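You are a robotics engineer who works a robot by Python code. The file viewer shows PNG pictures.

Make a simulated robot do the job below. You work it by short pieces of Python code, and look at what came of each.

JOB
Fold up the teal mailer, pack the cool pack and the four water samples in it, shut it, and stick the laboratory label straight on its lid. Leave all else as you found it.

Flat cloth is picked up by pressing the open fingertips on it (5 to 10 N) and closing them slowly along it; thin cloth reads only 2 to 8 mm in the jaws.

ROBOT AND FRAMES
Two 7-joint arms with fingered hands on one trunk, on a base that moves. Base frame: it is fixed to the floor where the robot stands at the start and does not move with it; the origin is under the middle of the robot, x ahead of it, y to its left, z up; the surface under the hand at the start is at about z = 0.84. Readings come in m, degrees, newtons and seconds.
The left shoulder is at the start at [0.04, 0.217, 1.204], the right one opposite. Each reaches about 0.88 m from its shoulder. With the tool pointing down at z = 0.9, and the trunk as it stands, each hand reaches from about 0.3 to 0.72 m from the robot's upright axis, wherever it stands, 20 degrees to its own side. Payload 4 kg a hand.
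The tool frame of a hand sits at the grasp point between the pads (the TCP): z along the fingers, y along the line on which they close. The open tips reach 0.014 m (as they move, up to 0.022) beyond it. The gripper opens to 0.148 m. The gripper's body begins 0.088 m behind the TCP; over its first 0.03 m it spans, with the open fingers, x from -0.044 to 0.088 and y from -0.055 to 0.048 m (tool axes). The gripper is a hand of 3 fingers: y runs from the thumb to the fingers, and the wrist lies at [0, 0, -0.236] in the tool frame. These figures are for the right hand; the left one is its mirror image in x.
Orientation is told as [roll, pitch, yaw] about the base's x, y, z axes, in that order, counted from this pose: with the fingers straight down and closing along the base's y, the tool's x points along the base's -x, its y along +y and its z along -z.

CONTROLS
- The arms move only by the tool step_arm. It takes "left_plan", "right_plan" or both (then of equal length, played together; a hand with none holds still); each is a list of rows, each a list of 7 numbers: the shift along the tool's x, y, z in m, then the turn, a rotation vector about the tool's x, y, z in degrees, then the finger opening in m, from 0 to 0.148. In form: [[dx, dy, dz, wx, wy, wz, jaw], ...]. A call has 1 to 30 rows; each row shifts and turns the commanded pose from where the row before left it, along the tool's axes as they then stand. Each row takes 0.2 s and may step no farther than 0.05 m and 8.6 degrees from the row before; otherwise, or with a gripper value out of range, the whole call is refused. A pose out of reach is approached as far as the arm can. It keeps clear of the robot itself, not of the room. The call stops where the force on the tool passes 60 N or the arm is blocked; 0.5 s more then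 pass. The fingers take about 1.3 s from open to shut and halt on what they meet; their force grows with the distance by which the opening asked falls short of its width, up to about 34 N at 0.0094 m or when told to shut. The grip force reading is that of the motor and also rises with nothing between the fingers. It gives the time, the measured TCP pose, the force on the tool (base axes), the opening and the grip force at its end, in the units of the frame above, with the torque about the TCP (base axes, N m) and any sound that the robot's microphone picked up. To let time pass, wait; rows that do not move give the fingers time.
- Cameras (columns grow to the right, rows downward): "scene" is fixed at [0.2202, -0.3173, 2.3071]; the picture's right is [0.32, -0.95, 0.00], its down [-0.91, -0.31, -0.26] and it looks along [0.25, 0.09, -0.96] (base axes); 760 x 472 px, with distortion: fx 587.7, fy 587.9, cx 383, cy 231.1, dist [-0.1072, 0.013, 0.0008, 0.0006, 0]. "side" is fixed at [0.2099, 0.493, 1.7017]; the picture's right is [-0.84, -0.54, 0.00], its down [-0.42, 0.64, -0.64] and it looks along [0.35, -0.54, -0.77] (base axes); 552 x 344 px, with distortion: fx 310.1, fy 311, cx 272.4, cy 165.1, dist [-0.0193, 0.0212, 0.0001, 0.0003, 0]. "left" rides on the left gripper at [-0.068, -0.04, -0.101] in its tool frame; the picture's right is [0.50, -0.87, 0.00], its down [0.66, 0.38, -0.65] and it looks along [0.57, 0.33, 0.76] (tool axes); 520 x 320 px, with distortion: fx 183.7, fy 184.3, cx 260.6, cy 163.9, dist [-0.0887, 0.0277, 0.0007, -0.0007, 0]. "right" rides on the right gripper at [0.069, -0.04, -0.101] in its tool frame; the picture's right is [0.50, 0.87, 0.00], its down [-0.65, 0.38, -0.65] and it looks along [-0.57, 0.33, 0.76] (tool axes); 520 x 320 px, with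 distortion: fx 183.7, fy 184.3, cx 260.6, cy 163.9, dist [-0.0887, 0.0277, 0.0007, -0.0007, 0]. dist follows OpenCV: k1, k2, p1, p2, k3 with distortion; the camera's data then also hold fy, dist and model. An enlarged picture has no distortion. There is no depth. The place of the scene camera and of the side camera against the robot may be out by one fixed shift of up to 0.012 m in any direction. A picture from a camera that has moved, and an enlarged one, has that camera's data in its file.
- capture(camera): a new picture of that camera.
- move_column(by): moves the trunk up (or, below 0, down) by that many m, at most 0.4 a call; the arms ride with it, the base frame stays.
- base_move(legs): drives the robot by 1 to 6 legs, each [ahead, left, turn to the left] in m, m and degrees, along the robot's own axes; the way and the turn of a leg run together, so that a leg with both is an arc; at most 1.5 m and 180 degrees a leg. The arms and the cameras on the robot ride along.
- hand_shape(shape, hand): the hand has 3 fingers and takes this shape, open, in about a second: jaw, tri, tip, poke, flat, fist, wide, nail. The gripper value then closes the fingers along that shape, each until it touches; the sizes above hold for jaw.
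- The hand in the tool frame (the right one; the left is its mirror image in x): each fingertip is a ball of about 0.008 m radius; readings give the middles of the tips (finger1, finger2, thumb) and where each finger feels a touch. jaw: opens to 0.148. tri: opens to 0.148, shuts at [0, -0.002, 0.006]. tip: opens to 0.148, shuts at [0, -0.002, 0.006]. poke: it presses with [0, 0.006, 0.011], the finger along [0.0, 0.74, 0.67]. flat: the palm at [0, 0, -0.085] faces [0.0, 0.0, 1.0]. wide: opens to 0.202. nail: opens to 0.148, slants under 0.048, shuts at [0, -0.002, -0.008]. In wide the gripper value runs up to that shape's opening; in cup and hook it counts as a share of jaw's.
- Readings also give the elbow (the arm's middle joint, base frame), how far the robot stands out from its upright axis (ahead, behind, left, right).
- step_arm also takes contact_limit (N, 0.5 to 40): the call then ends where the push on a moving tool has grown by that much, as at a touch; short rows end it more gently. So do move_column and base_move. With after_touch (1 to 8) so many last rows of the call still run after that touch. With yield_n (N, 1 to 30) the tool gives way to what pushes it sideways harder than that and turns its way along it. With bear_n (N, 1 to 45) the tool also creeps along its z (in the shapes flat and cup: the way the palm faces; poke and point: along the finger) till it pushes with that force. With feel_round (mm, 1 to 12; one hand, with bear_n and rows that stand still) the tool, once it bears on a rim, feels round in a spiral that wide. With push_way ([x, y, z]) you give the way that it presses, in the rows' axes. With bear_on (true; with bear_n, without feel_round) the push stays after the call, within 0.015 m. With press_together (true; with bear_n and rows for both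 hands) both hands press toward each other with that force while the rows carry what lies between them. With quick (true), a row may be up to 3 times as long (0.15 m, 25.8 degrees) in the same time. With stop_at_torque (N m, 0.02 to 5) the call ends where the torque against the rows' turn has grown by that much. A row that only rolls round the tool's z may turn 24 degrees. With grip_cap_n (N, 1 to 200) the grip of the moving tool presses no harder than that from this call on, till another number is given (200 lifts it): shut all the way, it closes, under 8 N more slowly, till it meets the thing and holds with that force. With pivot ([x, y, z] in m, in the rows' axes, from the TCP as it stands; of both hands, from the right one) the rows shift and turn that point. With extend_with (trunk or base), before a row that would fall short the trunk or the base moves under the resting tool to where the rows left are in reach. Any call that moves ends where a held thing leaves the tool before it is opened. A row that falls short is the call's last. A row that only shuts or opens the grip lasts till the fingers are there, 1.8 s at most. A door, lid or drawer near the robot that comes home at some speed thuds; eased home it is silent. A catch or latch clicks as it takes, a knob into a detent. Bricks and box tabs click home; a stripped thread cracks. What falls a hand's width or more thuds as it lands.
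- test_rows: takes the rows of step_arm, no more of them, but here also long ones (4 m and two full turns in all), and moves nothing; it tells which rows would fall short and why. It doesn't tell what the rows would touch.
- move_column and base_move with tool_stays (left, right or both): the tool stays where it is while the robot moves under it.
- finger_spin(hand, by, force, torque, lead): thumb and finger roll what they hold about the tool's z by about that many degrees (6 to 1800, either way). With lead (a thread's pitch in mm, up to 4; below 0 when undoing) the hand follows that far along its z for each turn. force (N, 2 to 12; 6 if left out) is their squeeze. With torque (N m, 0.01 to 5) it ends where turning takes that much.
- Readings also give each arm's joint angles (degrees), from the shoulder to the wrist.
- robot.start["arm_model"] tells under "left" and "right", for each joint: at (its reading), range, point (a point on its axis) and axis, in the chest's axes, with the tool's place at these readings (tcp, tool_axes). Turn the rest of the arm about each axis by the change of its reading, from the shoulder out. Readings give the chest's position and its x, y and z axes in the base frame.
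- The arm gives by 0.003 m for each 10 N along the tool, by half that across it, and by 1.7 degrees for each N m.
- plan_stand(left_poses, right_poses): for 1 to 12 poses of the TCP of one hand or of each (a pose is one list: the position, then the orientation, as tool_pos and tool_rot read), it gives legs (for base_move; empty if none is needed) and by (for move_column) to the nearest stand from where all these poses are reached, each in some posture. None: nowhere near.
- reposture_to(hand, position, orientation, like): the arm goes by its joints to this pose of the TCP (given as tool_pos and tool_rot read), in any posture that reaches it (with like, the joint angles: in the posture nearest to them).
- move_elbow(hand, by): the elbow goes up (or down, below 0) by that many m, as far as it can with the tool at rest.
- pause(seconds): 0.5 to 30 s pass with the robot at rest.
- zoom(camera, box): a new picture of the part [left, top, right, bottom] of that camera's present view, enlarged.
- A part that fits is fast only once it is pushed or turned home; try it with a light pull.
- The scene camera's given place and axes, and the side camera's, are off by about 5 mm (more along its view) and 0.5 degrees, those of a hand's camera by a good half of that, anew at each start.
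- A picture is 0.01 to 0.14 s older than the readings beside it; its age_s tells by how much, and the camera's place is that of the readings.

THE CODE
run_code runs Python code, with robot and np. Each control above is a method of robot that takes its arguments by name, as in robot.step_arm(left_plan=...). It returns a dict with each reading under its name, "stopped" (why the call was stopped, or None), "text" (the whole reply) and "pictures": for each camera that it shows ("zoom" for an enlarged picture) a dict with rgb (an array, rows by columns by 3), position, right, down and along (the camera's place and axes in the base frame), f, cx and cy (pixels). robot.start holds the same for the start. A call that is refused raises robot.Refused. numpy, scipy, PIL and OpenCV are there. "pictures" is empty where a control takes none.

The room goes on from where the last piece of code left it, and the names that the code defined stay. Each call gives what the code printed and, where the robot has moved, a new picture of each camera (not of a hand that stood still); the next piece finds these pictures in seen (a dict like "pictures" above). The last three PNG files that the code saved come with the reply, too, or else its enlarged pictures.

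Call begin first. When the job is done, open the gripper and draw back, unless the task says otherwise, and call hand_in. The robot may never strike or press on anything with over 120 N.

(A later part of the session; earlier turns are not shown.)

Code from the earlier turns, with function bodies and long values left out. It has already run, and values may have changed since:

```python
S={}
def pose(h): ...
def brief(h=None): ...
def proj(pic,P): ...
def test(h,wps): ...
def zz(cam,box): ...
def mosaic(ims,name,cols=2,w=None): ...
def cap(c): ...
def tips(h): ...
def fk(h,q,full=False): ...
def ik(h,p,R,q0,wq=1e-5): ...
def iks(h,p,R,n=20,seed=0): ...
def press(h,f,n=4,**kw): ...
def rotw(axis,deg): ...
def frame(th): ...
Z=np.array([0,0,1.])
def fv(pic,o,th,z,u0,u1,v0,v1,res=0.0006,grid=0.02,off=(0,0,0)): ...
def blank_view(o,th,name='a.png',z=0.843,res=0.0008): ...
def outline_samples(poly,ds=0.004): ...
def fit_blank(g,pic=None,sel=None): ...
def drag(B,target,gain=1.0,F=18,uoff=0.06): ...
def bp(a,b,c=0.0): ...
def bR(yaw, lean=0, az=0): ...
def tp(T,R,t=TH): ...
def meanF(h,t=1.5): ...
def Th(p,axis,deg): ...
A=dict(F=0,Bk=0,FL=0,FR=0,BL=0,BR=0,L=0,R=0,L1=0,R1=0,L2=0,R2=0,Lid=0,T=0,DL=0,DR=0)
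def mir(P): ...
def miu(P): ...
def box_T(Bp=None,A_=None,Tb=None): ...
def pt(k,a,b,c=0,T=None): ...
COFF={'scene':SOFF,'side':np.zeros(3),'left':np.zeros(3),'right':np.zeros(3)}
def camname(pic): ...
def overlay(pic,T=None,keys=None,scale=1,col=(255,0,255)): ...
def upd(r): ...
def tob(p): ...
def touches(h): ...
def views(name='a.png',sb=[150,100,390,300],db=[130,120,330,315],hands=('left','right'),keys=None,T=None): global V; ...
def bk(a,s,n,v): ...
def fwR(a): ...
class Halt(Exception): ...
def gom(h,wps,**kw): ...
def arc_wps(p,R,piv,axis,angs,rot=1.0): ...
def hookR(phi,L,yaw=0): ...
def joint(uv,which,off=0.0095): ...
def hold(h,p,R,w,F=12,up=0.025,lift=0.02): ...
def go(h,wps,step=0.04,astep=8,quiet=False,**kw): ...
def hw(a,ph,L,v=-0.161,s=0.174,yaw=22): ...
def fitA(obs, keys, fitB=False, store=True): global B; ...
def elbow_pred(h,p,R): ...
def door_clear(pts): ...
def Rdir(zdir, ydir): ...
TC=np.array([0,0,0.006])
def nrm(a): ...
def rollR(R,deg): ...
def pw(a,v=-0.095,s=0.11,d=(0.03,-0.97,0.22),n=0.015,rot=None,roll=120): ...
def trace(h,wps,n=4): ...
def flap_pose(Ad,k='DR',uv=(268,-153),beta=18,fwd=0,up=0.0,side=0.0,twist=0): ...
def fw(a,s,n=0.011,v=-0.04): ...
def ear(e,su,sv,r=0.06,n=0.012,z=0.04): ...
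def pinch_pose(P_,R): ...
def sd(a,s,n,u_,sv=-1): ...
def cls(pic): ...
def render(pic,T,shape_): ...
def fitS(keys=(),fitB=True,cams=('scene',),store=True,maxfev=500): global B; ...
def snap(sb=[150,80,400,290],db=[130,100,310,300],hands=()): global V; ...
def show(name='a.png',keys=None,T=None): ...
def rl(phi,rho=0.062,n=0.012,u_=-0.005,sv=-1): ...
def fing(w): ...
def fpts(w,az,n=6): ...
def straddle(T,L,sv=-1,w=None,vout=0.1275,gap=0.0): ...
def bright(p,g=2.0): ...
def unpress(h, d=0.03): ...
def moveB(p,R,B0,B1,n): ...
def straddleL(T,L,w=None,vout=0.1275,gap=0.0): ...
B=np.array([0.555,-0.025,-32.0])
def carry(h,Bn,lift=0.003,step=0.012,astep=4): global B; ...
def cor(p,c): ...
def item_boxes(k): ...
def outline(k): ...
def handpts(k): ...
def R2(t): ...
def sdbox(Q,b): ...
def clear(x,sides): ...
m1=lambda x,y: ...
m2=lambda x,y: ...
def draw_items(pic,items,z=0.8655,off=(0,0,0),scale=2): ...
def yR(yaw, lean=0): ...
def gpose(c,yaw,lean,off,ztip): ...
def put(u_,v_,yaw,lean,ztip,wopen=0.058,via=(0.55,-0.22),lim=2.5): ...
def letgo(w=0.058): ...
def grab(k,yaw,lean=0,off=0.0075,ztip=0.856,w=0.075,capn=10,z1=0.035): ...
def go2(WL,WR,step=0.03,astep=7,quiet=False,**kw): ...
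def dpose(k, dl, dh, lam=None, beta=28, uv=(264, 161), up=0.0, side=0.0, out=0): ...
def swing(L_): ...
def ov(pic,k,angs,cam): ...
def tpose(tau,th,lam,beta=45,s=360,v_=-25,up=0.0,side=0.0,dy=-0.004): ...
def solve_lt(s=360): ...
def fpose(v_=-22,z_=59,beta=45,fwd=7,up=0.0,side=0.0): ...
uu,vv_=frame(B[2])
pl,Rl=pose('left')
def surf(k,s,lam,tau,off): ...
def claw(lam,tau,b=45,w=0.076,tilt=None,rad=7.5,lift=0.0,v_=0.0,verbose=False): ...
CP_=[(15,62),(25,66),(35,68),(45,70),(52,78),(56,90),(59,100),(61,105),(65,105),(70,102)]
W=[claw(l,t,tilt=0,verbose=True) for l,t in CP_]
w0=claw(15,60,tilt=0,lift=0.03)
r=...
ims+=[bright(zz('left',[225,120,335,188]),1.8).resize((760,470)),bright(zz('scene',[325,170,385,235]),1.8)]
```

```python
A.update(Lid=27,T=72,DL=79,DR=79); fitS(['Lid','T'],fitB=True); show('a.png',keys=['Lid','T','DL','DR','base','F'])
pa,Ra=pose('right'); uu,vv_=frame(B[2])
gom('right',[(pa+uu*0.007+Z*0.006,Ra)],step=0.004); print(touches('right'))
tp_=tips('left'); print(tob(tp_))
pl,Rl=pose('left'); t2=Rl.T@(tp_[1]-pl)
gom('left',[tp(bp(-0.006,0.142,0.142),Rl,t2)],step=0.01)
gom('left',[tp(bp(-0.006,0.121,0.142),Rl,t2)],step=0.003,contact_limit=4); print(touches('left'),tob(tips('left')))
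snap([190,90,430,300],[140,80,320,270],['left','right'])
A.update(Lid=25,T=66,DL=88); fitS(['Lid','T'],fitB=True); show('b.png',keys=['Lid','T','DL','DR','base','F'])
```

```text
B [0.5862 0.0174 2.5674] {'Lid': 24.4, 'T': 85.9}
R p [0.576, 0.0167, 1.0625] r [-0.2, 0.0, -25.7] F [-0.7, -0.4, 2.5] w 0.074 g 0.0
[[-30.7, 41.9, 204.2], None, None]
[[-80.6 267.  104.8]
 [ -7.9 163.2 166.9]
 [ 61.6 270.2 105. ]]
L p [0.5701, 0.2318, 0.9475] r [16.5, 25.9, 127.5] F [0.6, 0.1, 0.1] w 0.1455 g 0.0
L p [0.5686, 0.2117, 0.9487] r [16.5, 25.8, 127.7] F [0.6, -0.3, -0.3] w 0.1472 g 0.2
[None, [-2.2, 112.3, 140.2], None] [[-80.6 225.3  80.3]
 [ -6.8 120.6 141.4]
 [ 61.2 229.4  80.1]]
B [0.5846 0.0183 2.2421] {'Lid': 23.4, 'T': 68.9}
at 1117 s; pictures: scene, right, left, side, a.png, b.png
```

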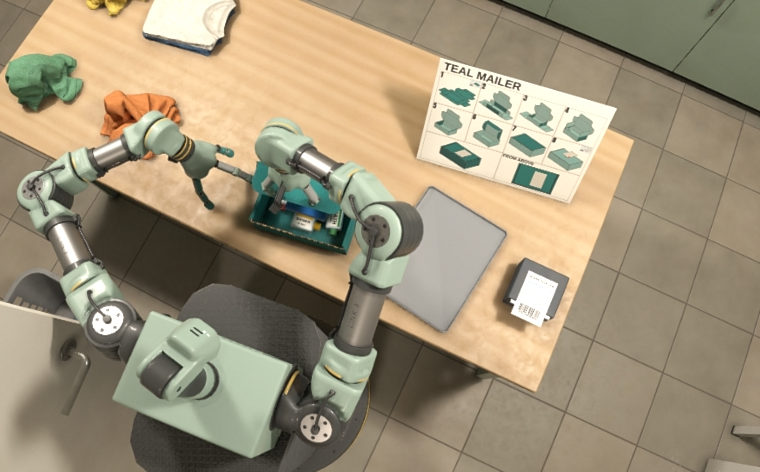

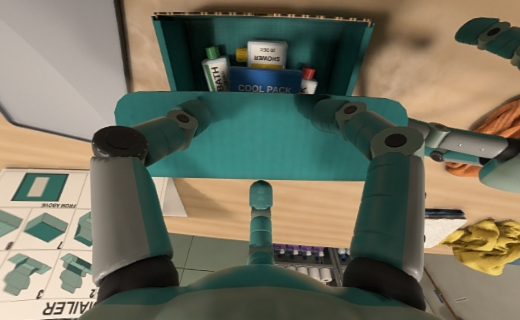

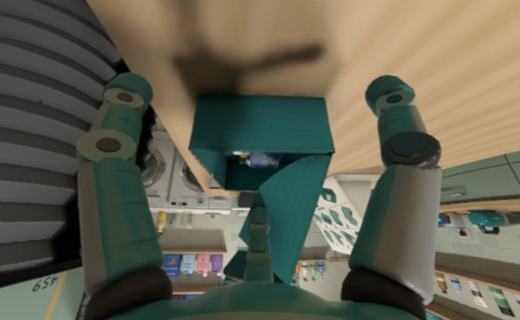

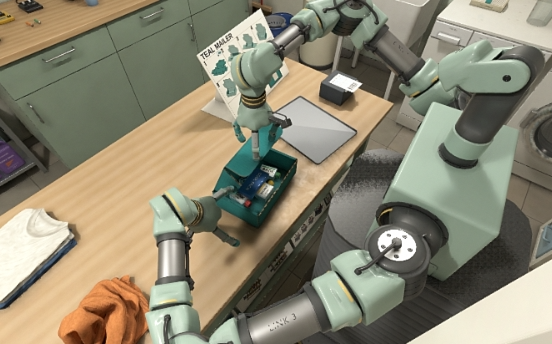

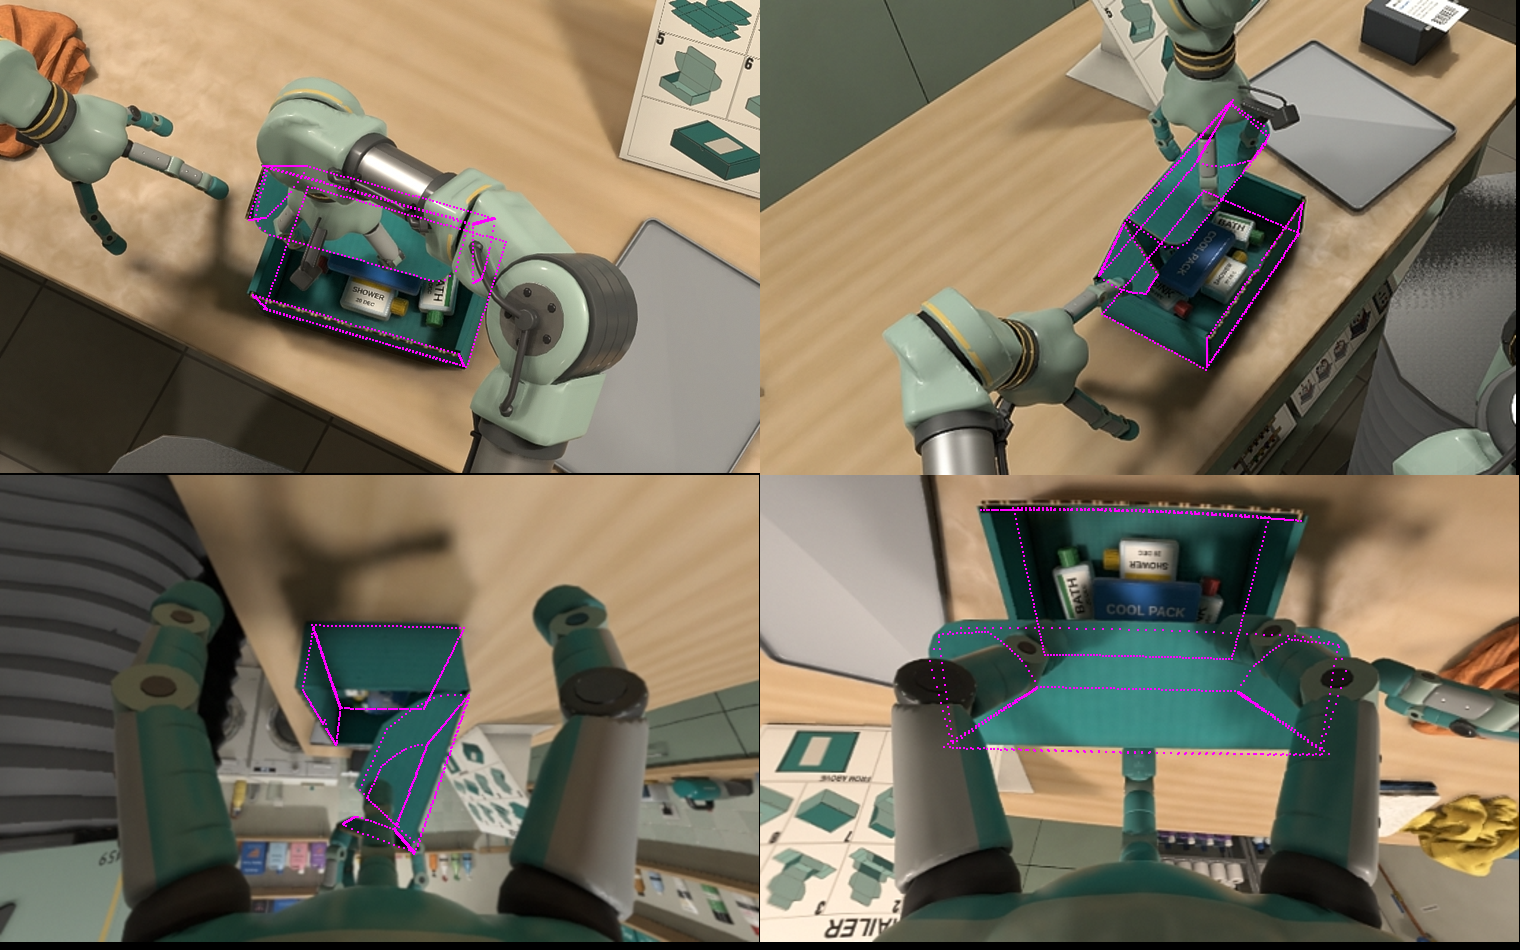

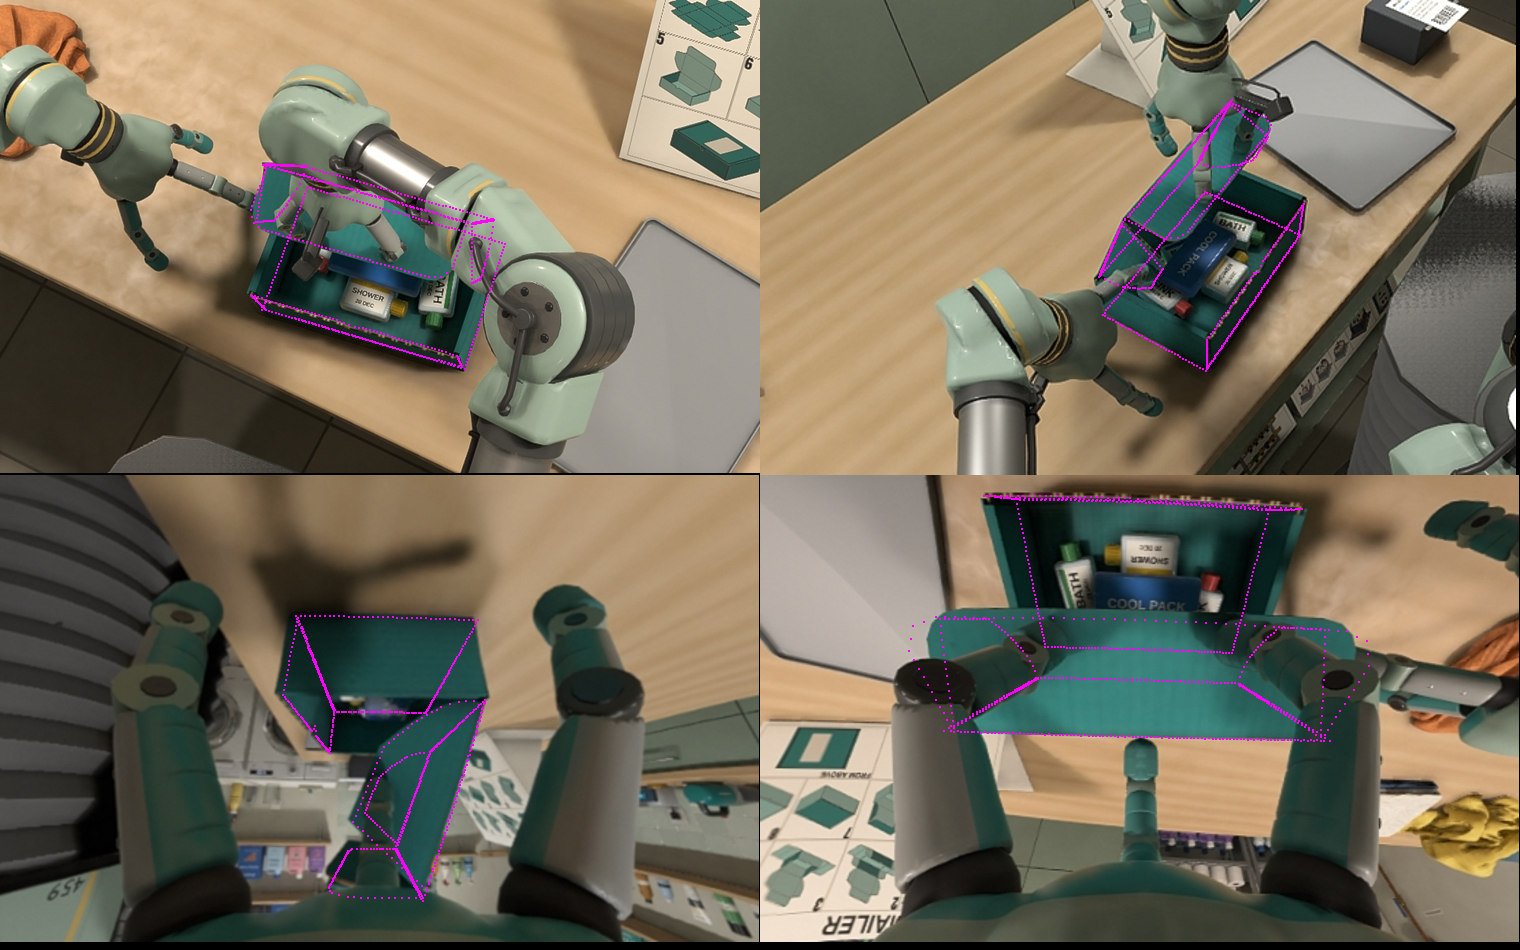

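```python
pr_=proj(cap('side'),pt('DR',168,-140,0)-COFF['side'])[0]; print(pr_)
za=zz('side',[int(pr_[0])-22,int(pr_[1])-20,int(pr_[0])+30,int(pr_[1])+15]); zb=zz('left',[270,130,350,180]); zc=zz('right',[110,20,210,130])
mosaic([bright(za,2.5).resize((760,470)),bright(zb,2).resize((760,470)),bright(zc,2).resize((760,470))],'a.png'); brief()
```

```text
[261.65712321 146.50669229]
L p [0.5686, 0.2117, 0.9487] r [16.5, 25.8, 127.7] F [0.6, -0.3, -0.3] w 0.1472 g 0.2
R p [0.5764, 0.0165, 1.0623] r [-0.3, 0.0, -25.7] F [-1.4, -0.1, 1.9] w 0.076 g 0.1
at 1117 s; pictures: a.png
```

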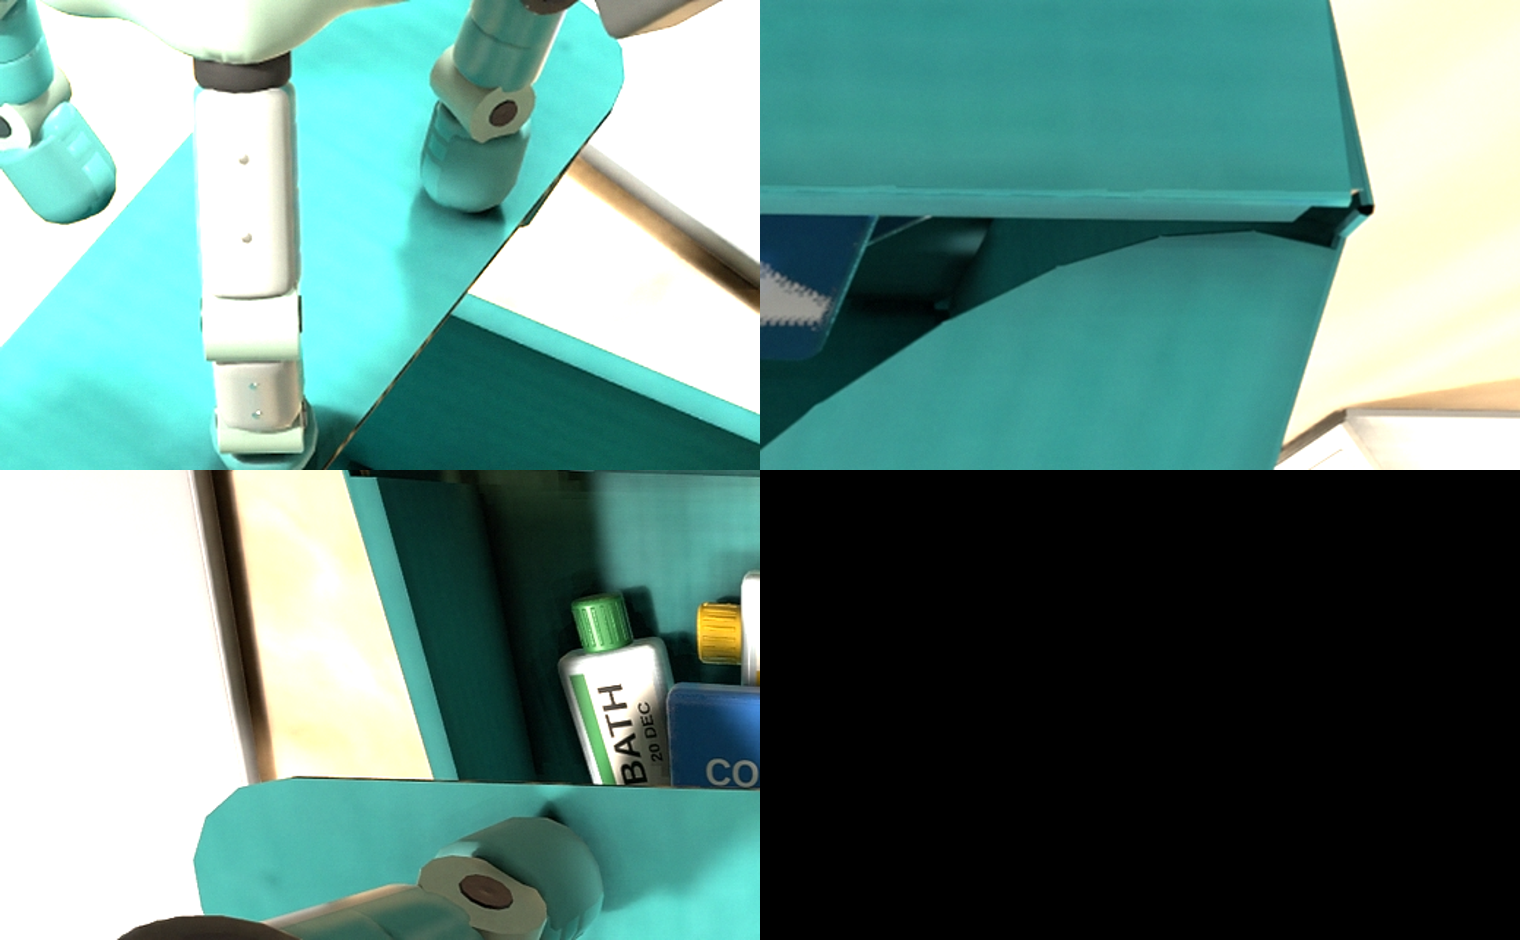

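```python
ims=[]
for lam,tau in [(25,80),(28,80),(31,79),(35,78)]:
    w=claw(lam,tau,b=48,tilt=-6,verbose=True)
    r=go('right',[w],step=0.003,astep=2,contact_limit=8); print(touches('right'),touches('left'))
    ims.append(bright(zz('left',[230,110,350,185]),2).resize((760,470)))
    if r['stopped']: break
mosaic(ims,'a.png')
snap([190,90,430,300],[140,80,320,270],['left','right'])
A.update(Lid=lam,T=tau,DL=88); fitS(['Lid'],fitB=True); show('b.png',keys=['Lid','T','DL','DR','base','F'])
```

```text
(25, 80) a 24 tilt -6 Pf [-29. 212.] tip [-46. 200.]
R p [0.5777, 0.0192, 1.0585] r [-2.8, 5.1, -27.9] F [-1.5, -0.9, 2.4] w 0.0754 g 0.0
[[-26.3, 43.6, 203.0], None, None] [None, [-1.2, 111.9, 140.2], None]
(28, 80) a 24 tilt -6 Pf [-36. 206.] tip [-53. 193.]
R p [0.5729, 0.0171, 1.0525] r [-2.7, 5.0, -28.0] F [-0.1, -0.7, 2.2] w 0.0763 g 0.1
[[-32.4, 43.6, 196.8], None, None] [None, [-2.7, 110.7, 140.6], None]
(31, 79) a 23 tilt -6 Pf [-44. 200.] tip [-59. 187.]
R p [0.5641, 0.0167, 1.0454] r [-3.2, 5.0, -28.1] F [1.3, -0.1, 3.9] w 0.0766 g 0.0
[[-40.6, 42.1, 188.6], [19.6, -1.0, 188.7], None] [None, [-1.4, 111.9, 140.4], None]
(35, 78) a 23 tilt -4.3 Pf [-52. 192.] tip [-67. 178.]
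R p [0.5568, 0.0183, 1.0404] r [-2.2, 4.1, -27.7] F [0.6, 0.0, 2.7] w 0.0757 g 0.0
[[-49.8, 43.1, 184.6], [11.8, -1.0, 183.6], None] [None, [-1.9, 111.6, 140.9], None]
B [0.584  0.019  2.2483] {'Lid': 33.4}
at 1122 s; pictures: scene, right, side, a.png, b.png
```

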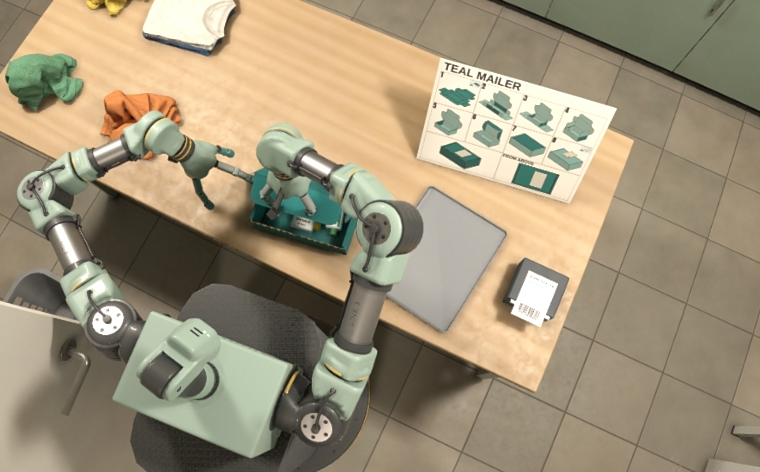

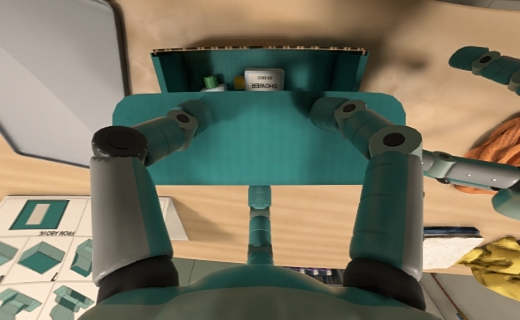

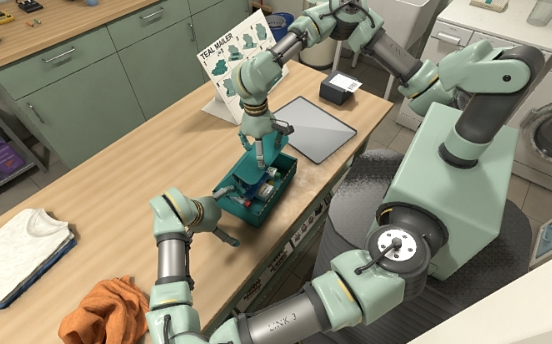

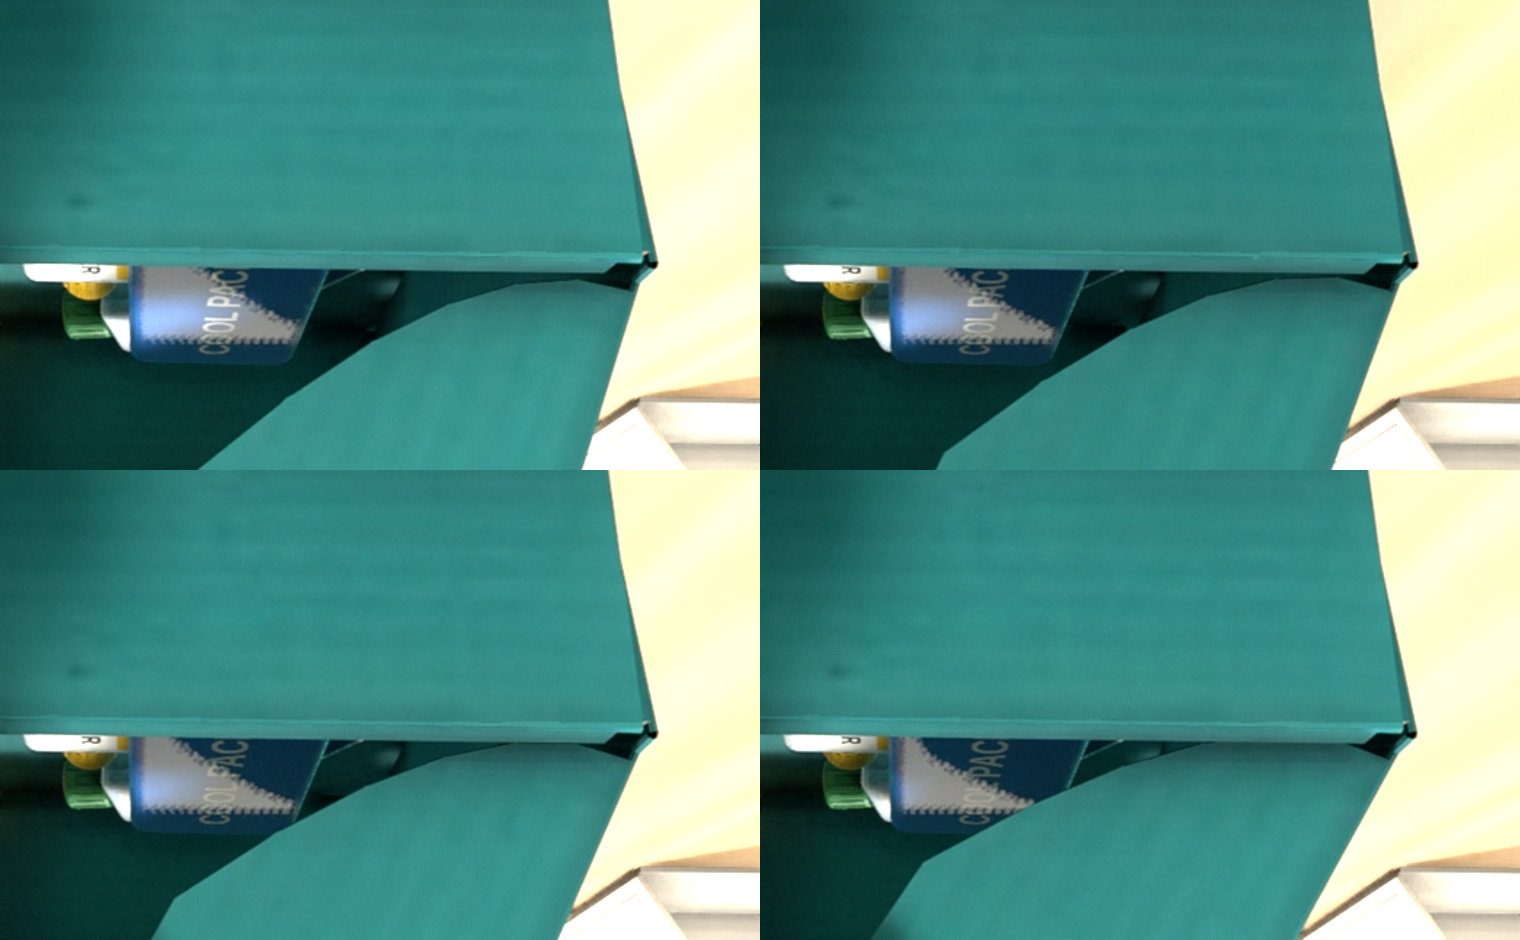

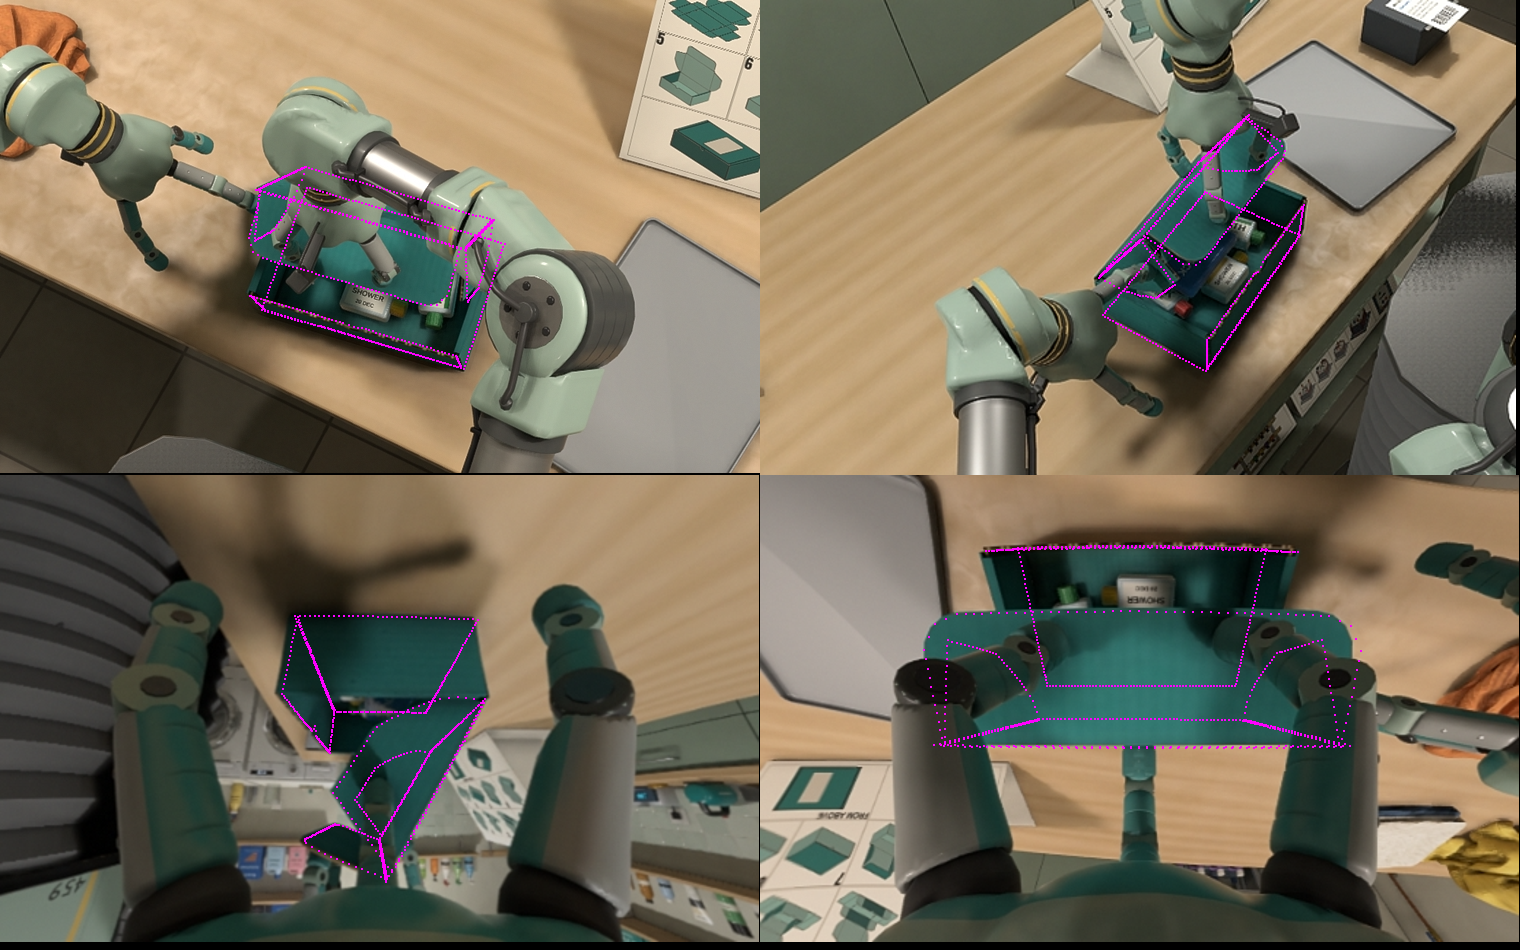

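```python
r=go('right',[claw(38,77,b=47,tilt=-6),claw(41,77,b=46,tilt=-6)],step=0.003,astep=2,contact_limit=8); print(touches('right'))
pl,Rl=pose('left'); uu,vv_=frame(B[2])
gom('left',[(pl+vv_*0.03,Rl)],step=0.01)
if not r['stopped']:
    r=go('right',[claw(46,76,b=45,tilt=-6),claw(51,76,b=45,tilt=-6)],step=0.003,astep=2,contact_limit=8); print(touches('right'))
snap([190,90,430,300],[140,80,320,270],['left','right'])
A.update(Lid=50,T=76,DL=86,DR=86); fitS(['Lid'],fitB=True); show('b.png',keys=['Lid','T','DL','DR','base','F'])
mosaic([bright(zz('left',[200,110,340,197]),2).resize((760,470)),bright(zz('right',[100,60,260,160]),2).resize((760,470)),bright(zz('scene',[320,180,380,240]),2),bright(zz('side',[240,140,310,190]),2).resize((760,470))],'a.png')
```

```text
R p [0.5432, 0.0186, 1.0272] r [-0.8, 1.1, -27.9] F [0.1, 0.0, 2.5] w 0.0756 g 0.1
[[-60.3, 44.0, 168.9], [0.0, 1.6, 173.2], None]
L p [0.5686, 0.242, 0.9489] r [16.5, 25.8, 127.5] F [-0.2, 0.0, 0.3] w 0.1475 g 0.0
R p [0.5267, 0.0157, 1.0061] r [3.4, -5.6, -27.6] F [-0.3, 0.3, 1.9] w 0.0759 g 0.1
[[-74.8, 41.3, 145.6], [-14.5, -0.8, 156.9], None]
B [0.5844 0.02   1.7974] {'Lid': 56.0}
at 1129 s; pictures: scene, right, left, side, b.png, a.png
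```

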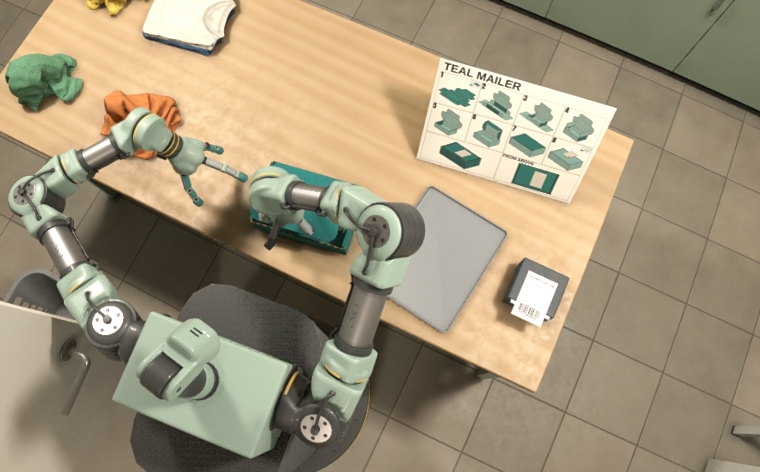

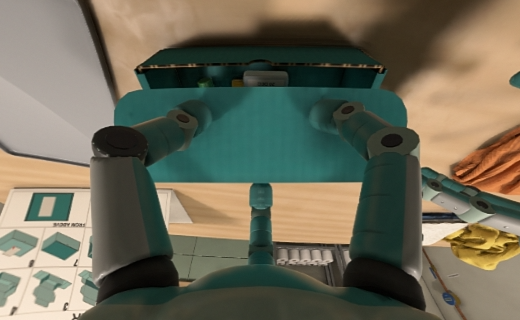

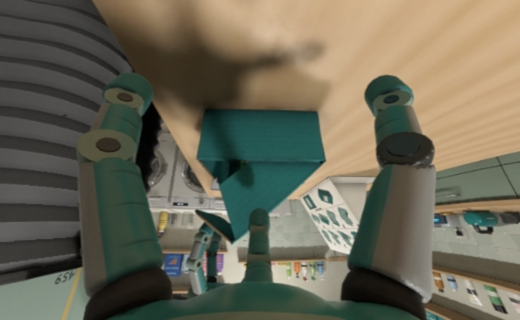

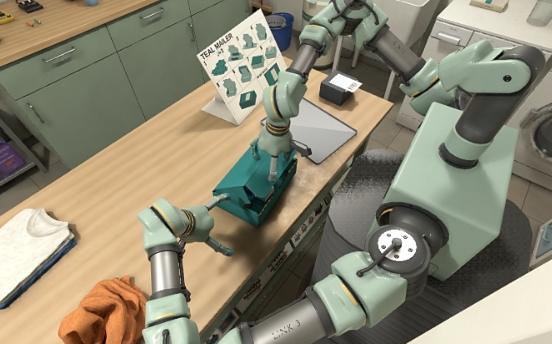

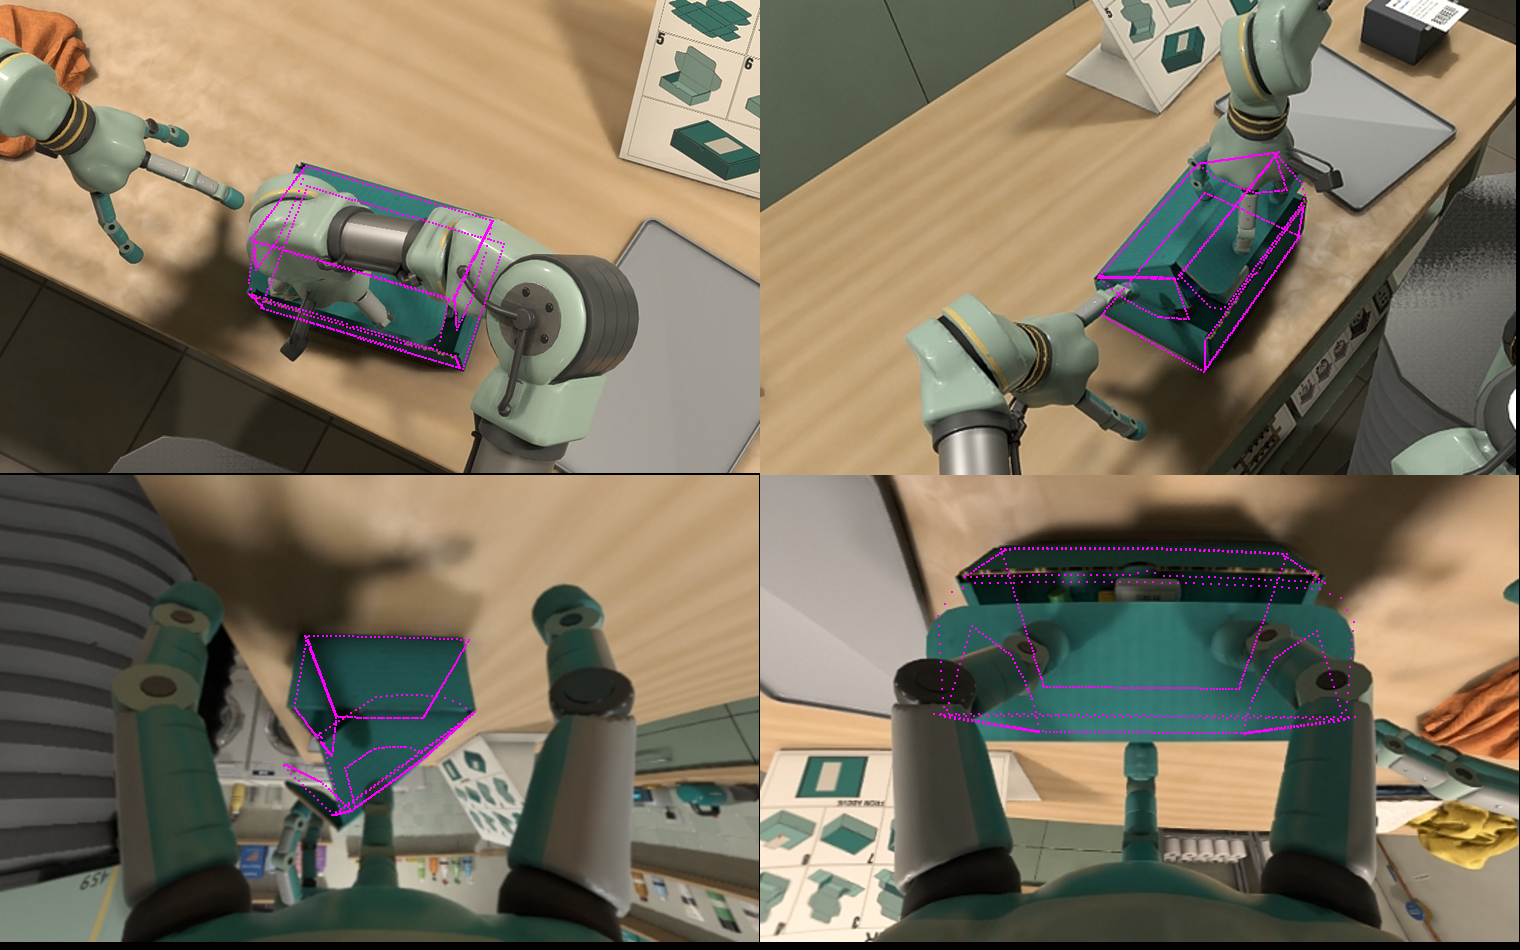

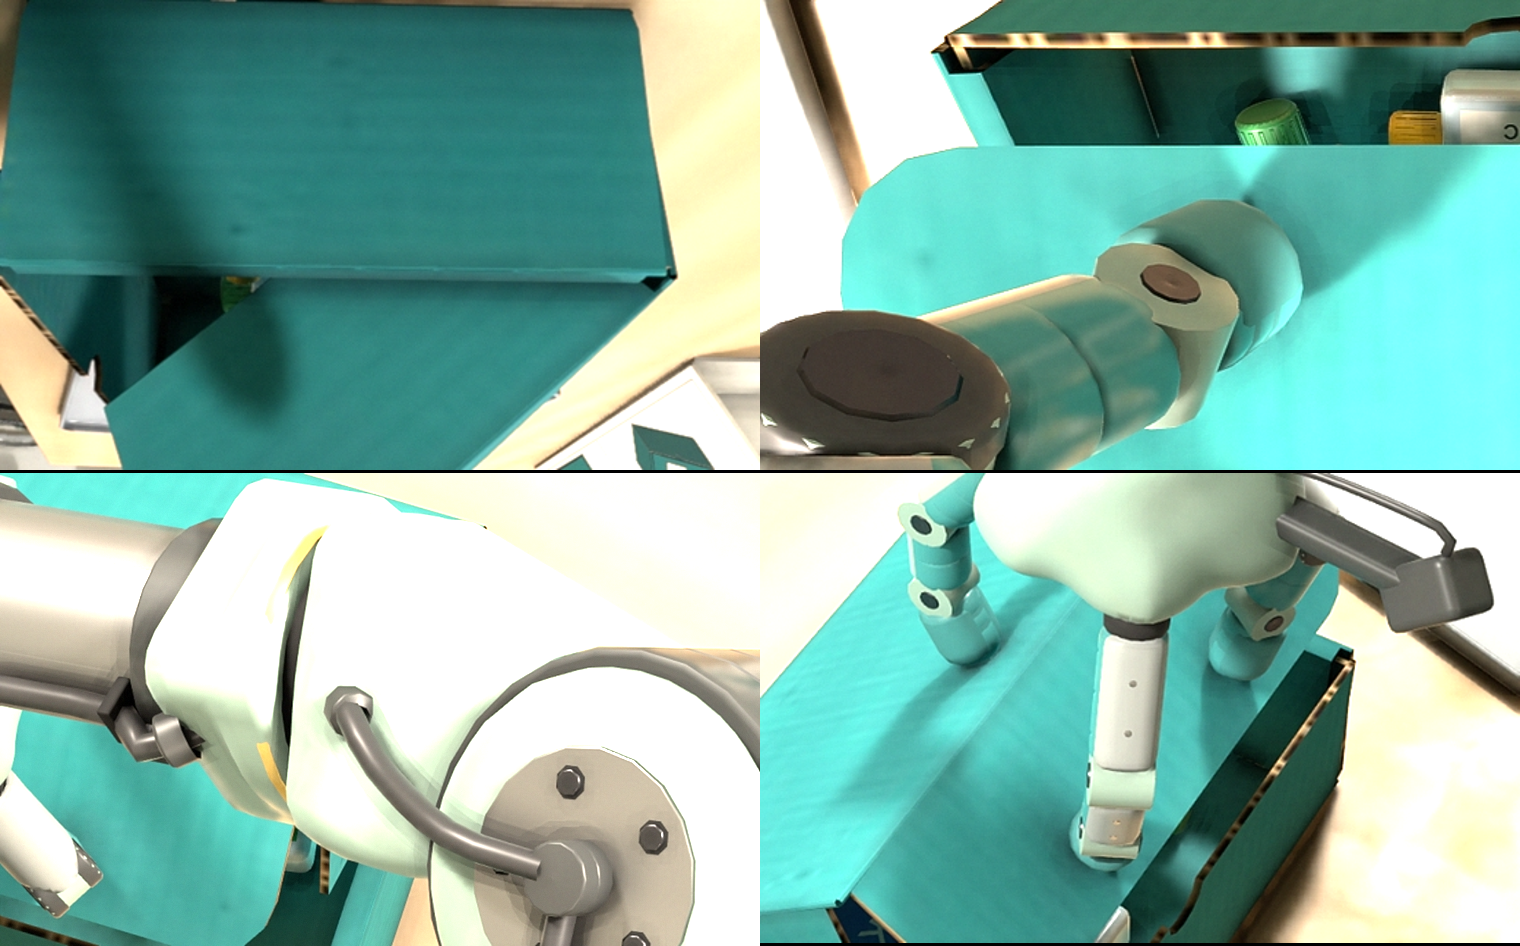

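```python
A.update(Lid=50.5,T=76); B=np.array([0.5842,0.0192,2.1])
RK=bR(90,12,90)
W=[(bp(0.03,0.25,0.14),bR(110,25,90),0.06),tp(bp(0.13,0.17,0.11),RK,TC)+(0.04,),tp(bp(0.135,-0.005,0.09),RK,TC),tp(bp(0.132,-0.012,0.012),RK,TC)]
r=test('left',W); print([round(door_clear(elbow_pred('left',w[0],w[1])[0]),3) for w in W])
if 'every row' in r['text']:
    gom('left',W[:3],step=0.025)
    gom('left',[tp(bp(0.132,-0.012,0.04),RK,TC)],step=0.015,quiet=True)
    gom('left',[tp(bp(0.130,-0.012,0.013),RK,TC)],step=0.005,contact_limit=3); print(tob(tips('left')))
    for u_ in (0.124,0.121,0.119,0.117):
        gom('left',[tp(bp(u_,-0.012,0.013),RK,TC)],step=0.003,quiet=True); print(u_,touches('left'),S['left_contact_force'],tob(pose('left')[0]))
        if touches('left'): break
snap([190,90,430,300],[140,80,320,270],['left','right']); show('b.png',keys=['Lid','T','DL','DR','base','F','Bk'])
```

```text
every row is in reach
left fingertips at the last pose, as now bent (base frame): [[0.673, 0.079, 0.84], [0.679, -0.06, 0.869], [0.799, 0.014, 0.855]]
[np.float64(0.111), np.float64(0.155), np.float64(0.17), np.float64(0.17)]
L p [0.7196, 0.0182, 0.9372] r [0.1, 12.0, 92.5] F [-0.1, 0.8, 0.0] w 0.0396 g 0.0
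L p [0.7143, 0.0139, 0.8624] r [0.0, 12.1, 92.0] F [-0.7, -0.2, 0.9] w 0.0396 g 0.1
[[115.4  12.4   7.9]
 [115.5 -35.4  18.3]
 [157.3 -11.5  13.7]]
0.124 [] [-0.6, -1.3, 0.2] [122.5 -10.4  19.1]
0.121 [] [0.8, -0.4, 0.0] [122.1 -11.9  18. ]
0.119 [None, [84.6, -49.3, 70.2], None] [1.7, -0.9, 0.4] [119.9 -10.9  19.3]
at 1139 s; pictures: scene, left, side, b.png
```

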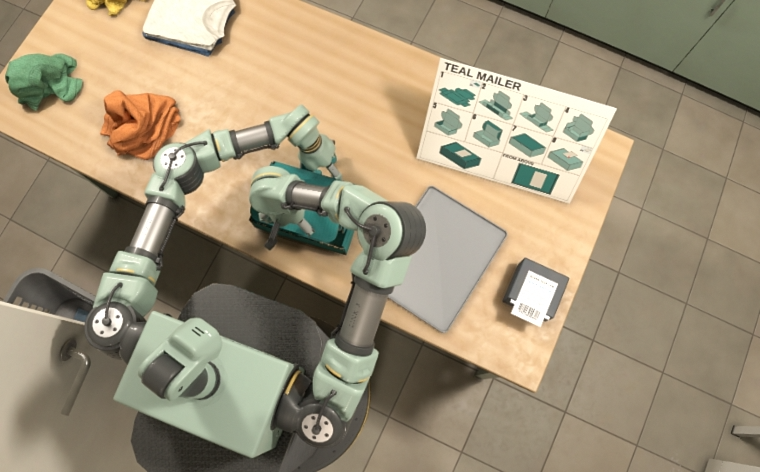

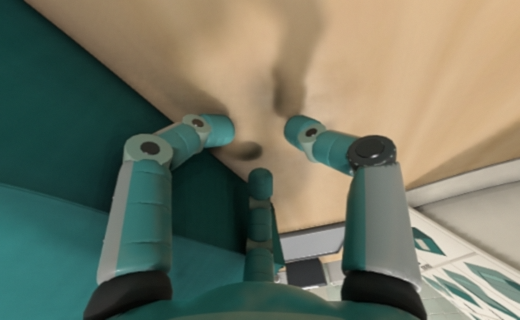

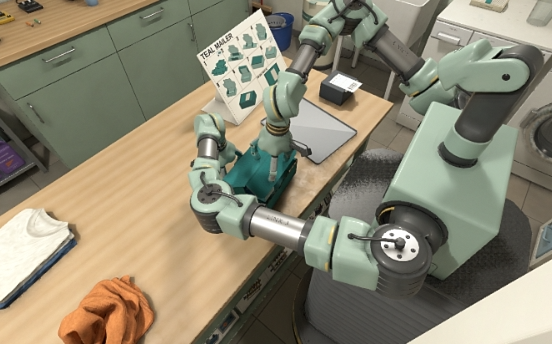

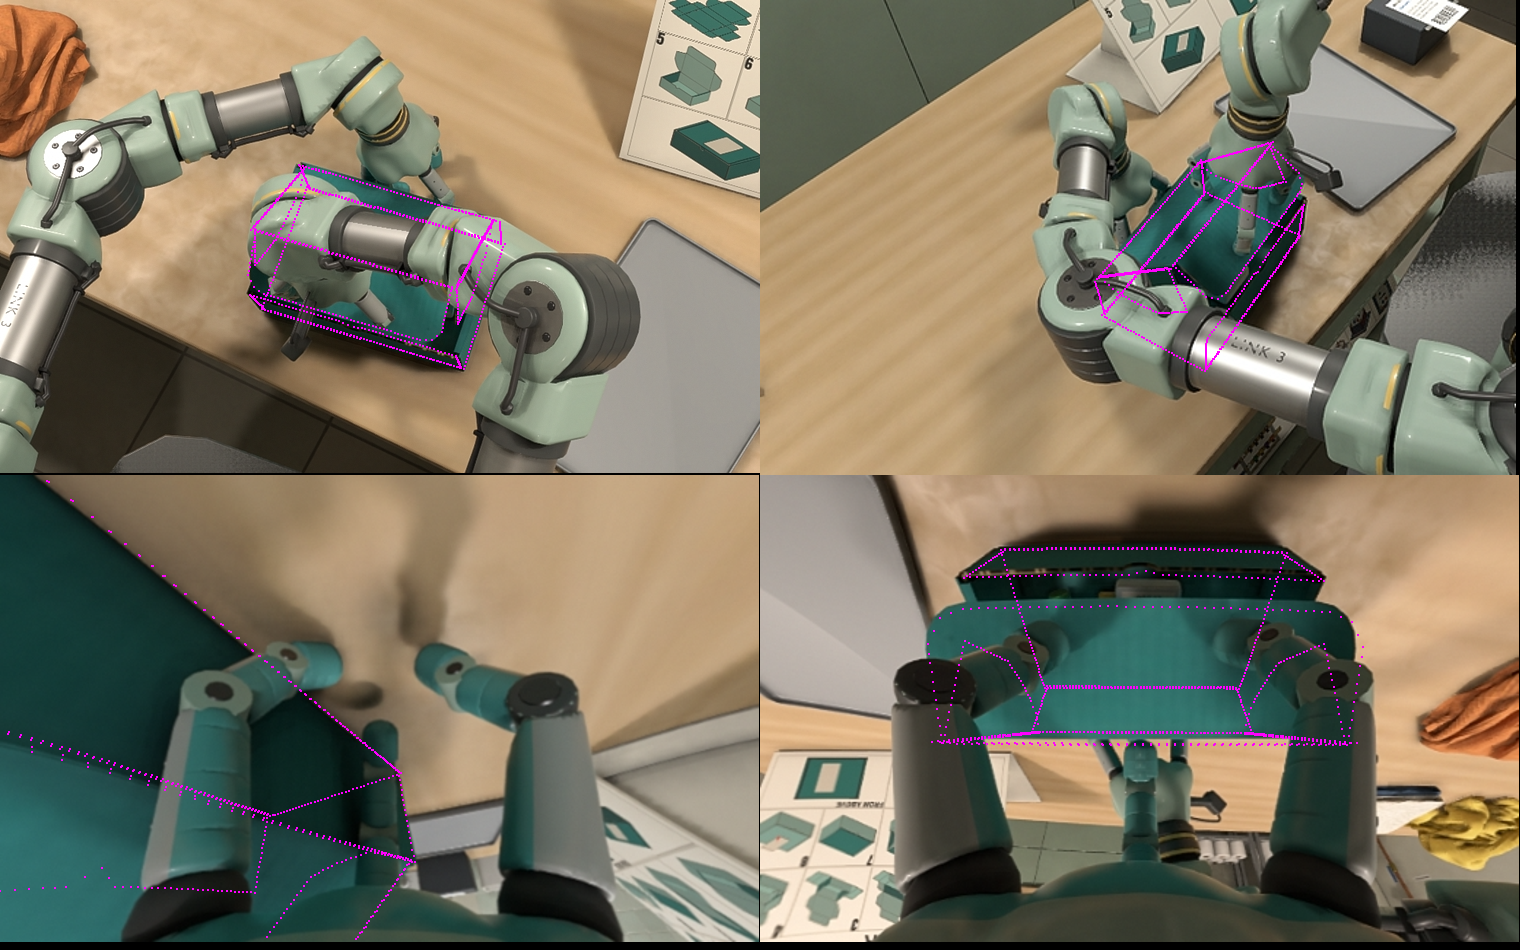

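```python
def lookT(name='a.png',lam=None,tau=None):
    if lam is not None: A.update(Lid=lam,T=tau)
    z1=zz('right',[100,30,420,227]); I=overlay({**z1,'rgb':np.asarray(bright(z1,1.8))},keys=['T','F'],scale=2)
    z2=zz('scene',[235,195,365,270]); I2=overlay({**z2,'rgb':np.asarray(bright(z2,1.8))},keys=['T','F'],scale=1)
    z3=zz('side',[235,150,315,215])
    mosaic([I.crop((0,0,1040,480)),I2.resize((760,473)),bright(z3,1.8).resize((760,473))],name,cols=1)
for lam,tau in [(54,84),(57,92),(60,99)]:
    r=go('right',[claw(lam,tau,b=44,verbose=True)],step=0.004,astep=2,contact_limit=12); print(touches('right'),touches('left'),S['left_contact_force'])
    if r['stopped']: break
lookT('a.png',lam,tau)
```

```text
(54, 84) a 31 tilt 11.7 Pf [-79. 140.] tip [-89. 119.]
R p [0.527, 0.0186, 0.9931] r [5.9, -10.5, -28.6] F [-1.4, -0.4, 1.5] w 0.076 g 0.1
[[-73.4, 43.3, 131.9], None, None] [None, [83.3, -47.1, 69.1], None] [1.6, -1.0, -0.6]
(57, 92) a 35 tilt 16.7 Pf [-78. 127.] tip [-84. 104.]
R p [0.5261, 0.0157, 0.9839] r [8.4, -14.4, -28.8] F [-2.5, -0.5, 1.8] w 0.0766 g 0.1
[[-72.2, 42.9, 120.6], None, None] [None, [83.3, -47.2, 70.1], None] [1.2, -0.3, 0.0]
(60, 99) a 40 tilt 20.7 Pf [-76. 115.] tip [-78.  91.]
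R p [0.5268, 0.0169, 0.9721] r [11.1, -18.0, -29.5] F [-1.9, -0.4, 2.1] w 0.0761 g 0.1
[[-70.5, 42.2, 108.0], None, None] [[82.8, 45.9, 49.3], [83.2, -47.0, 69.9], None] [2.2, -0.9, 0.0]
at 1142 s; pictures: scene, right, side, a.png
```

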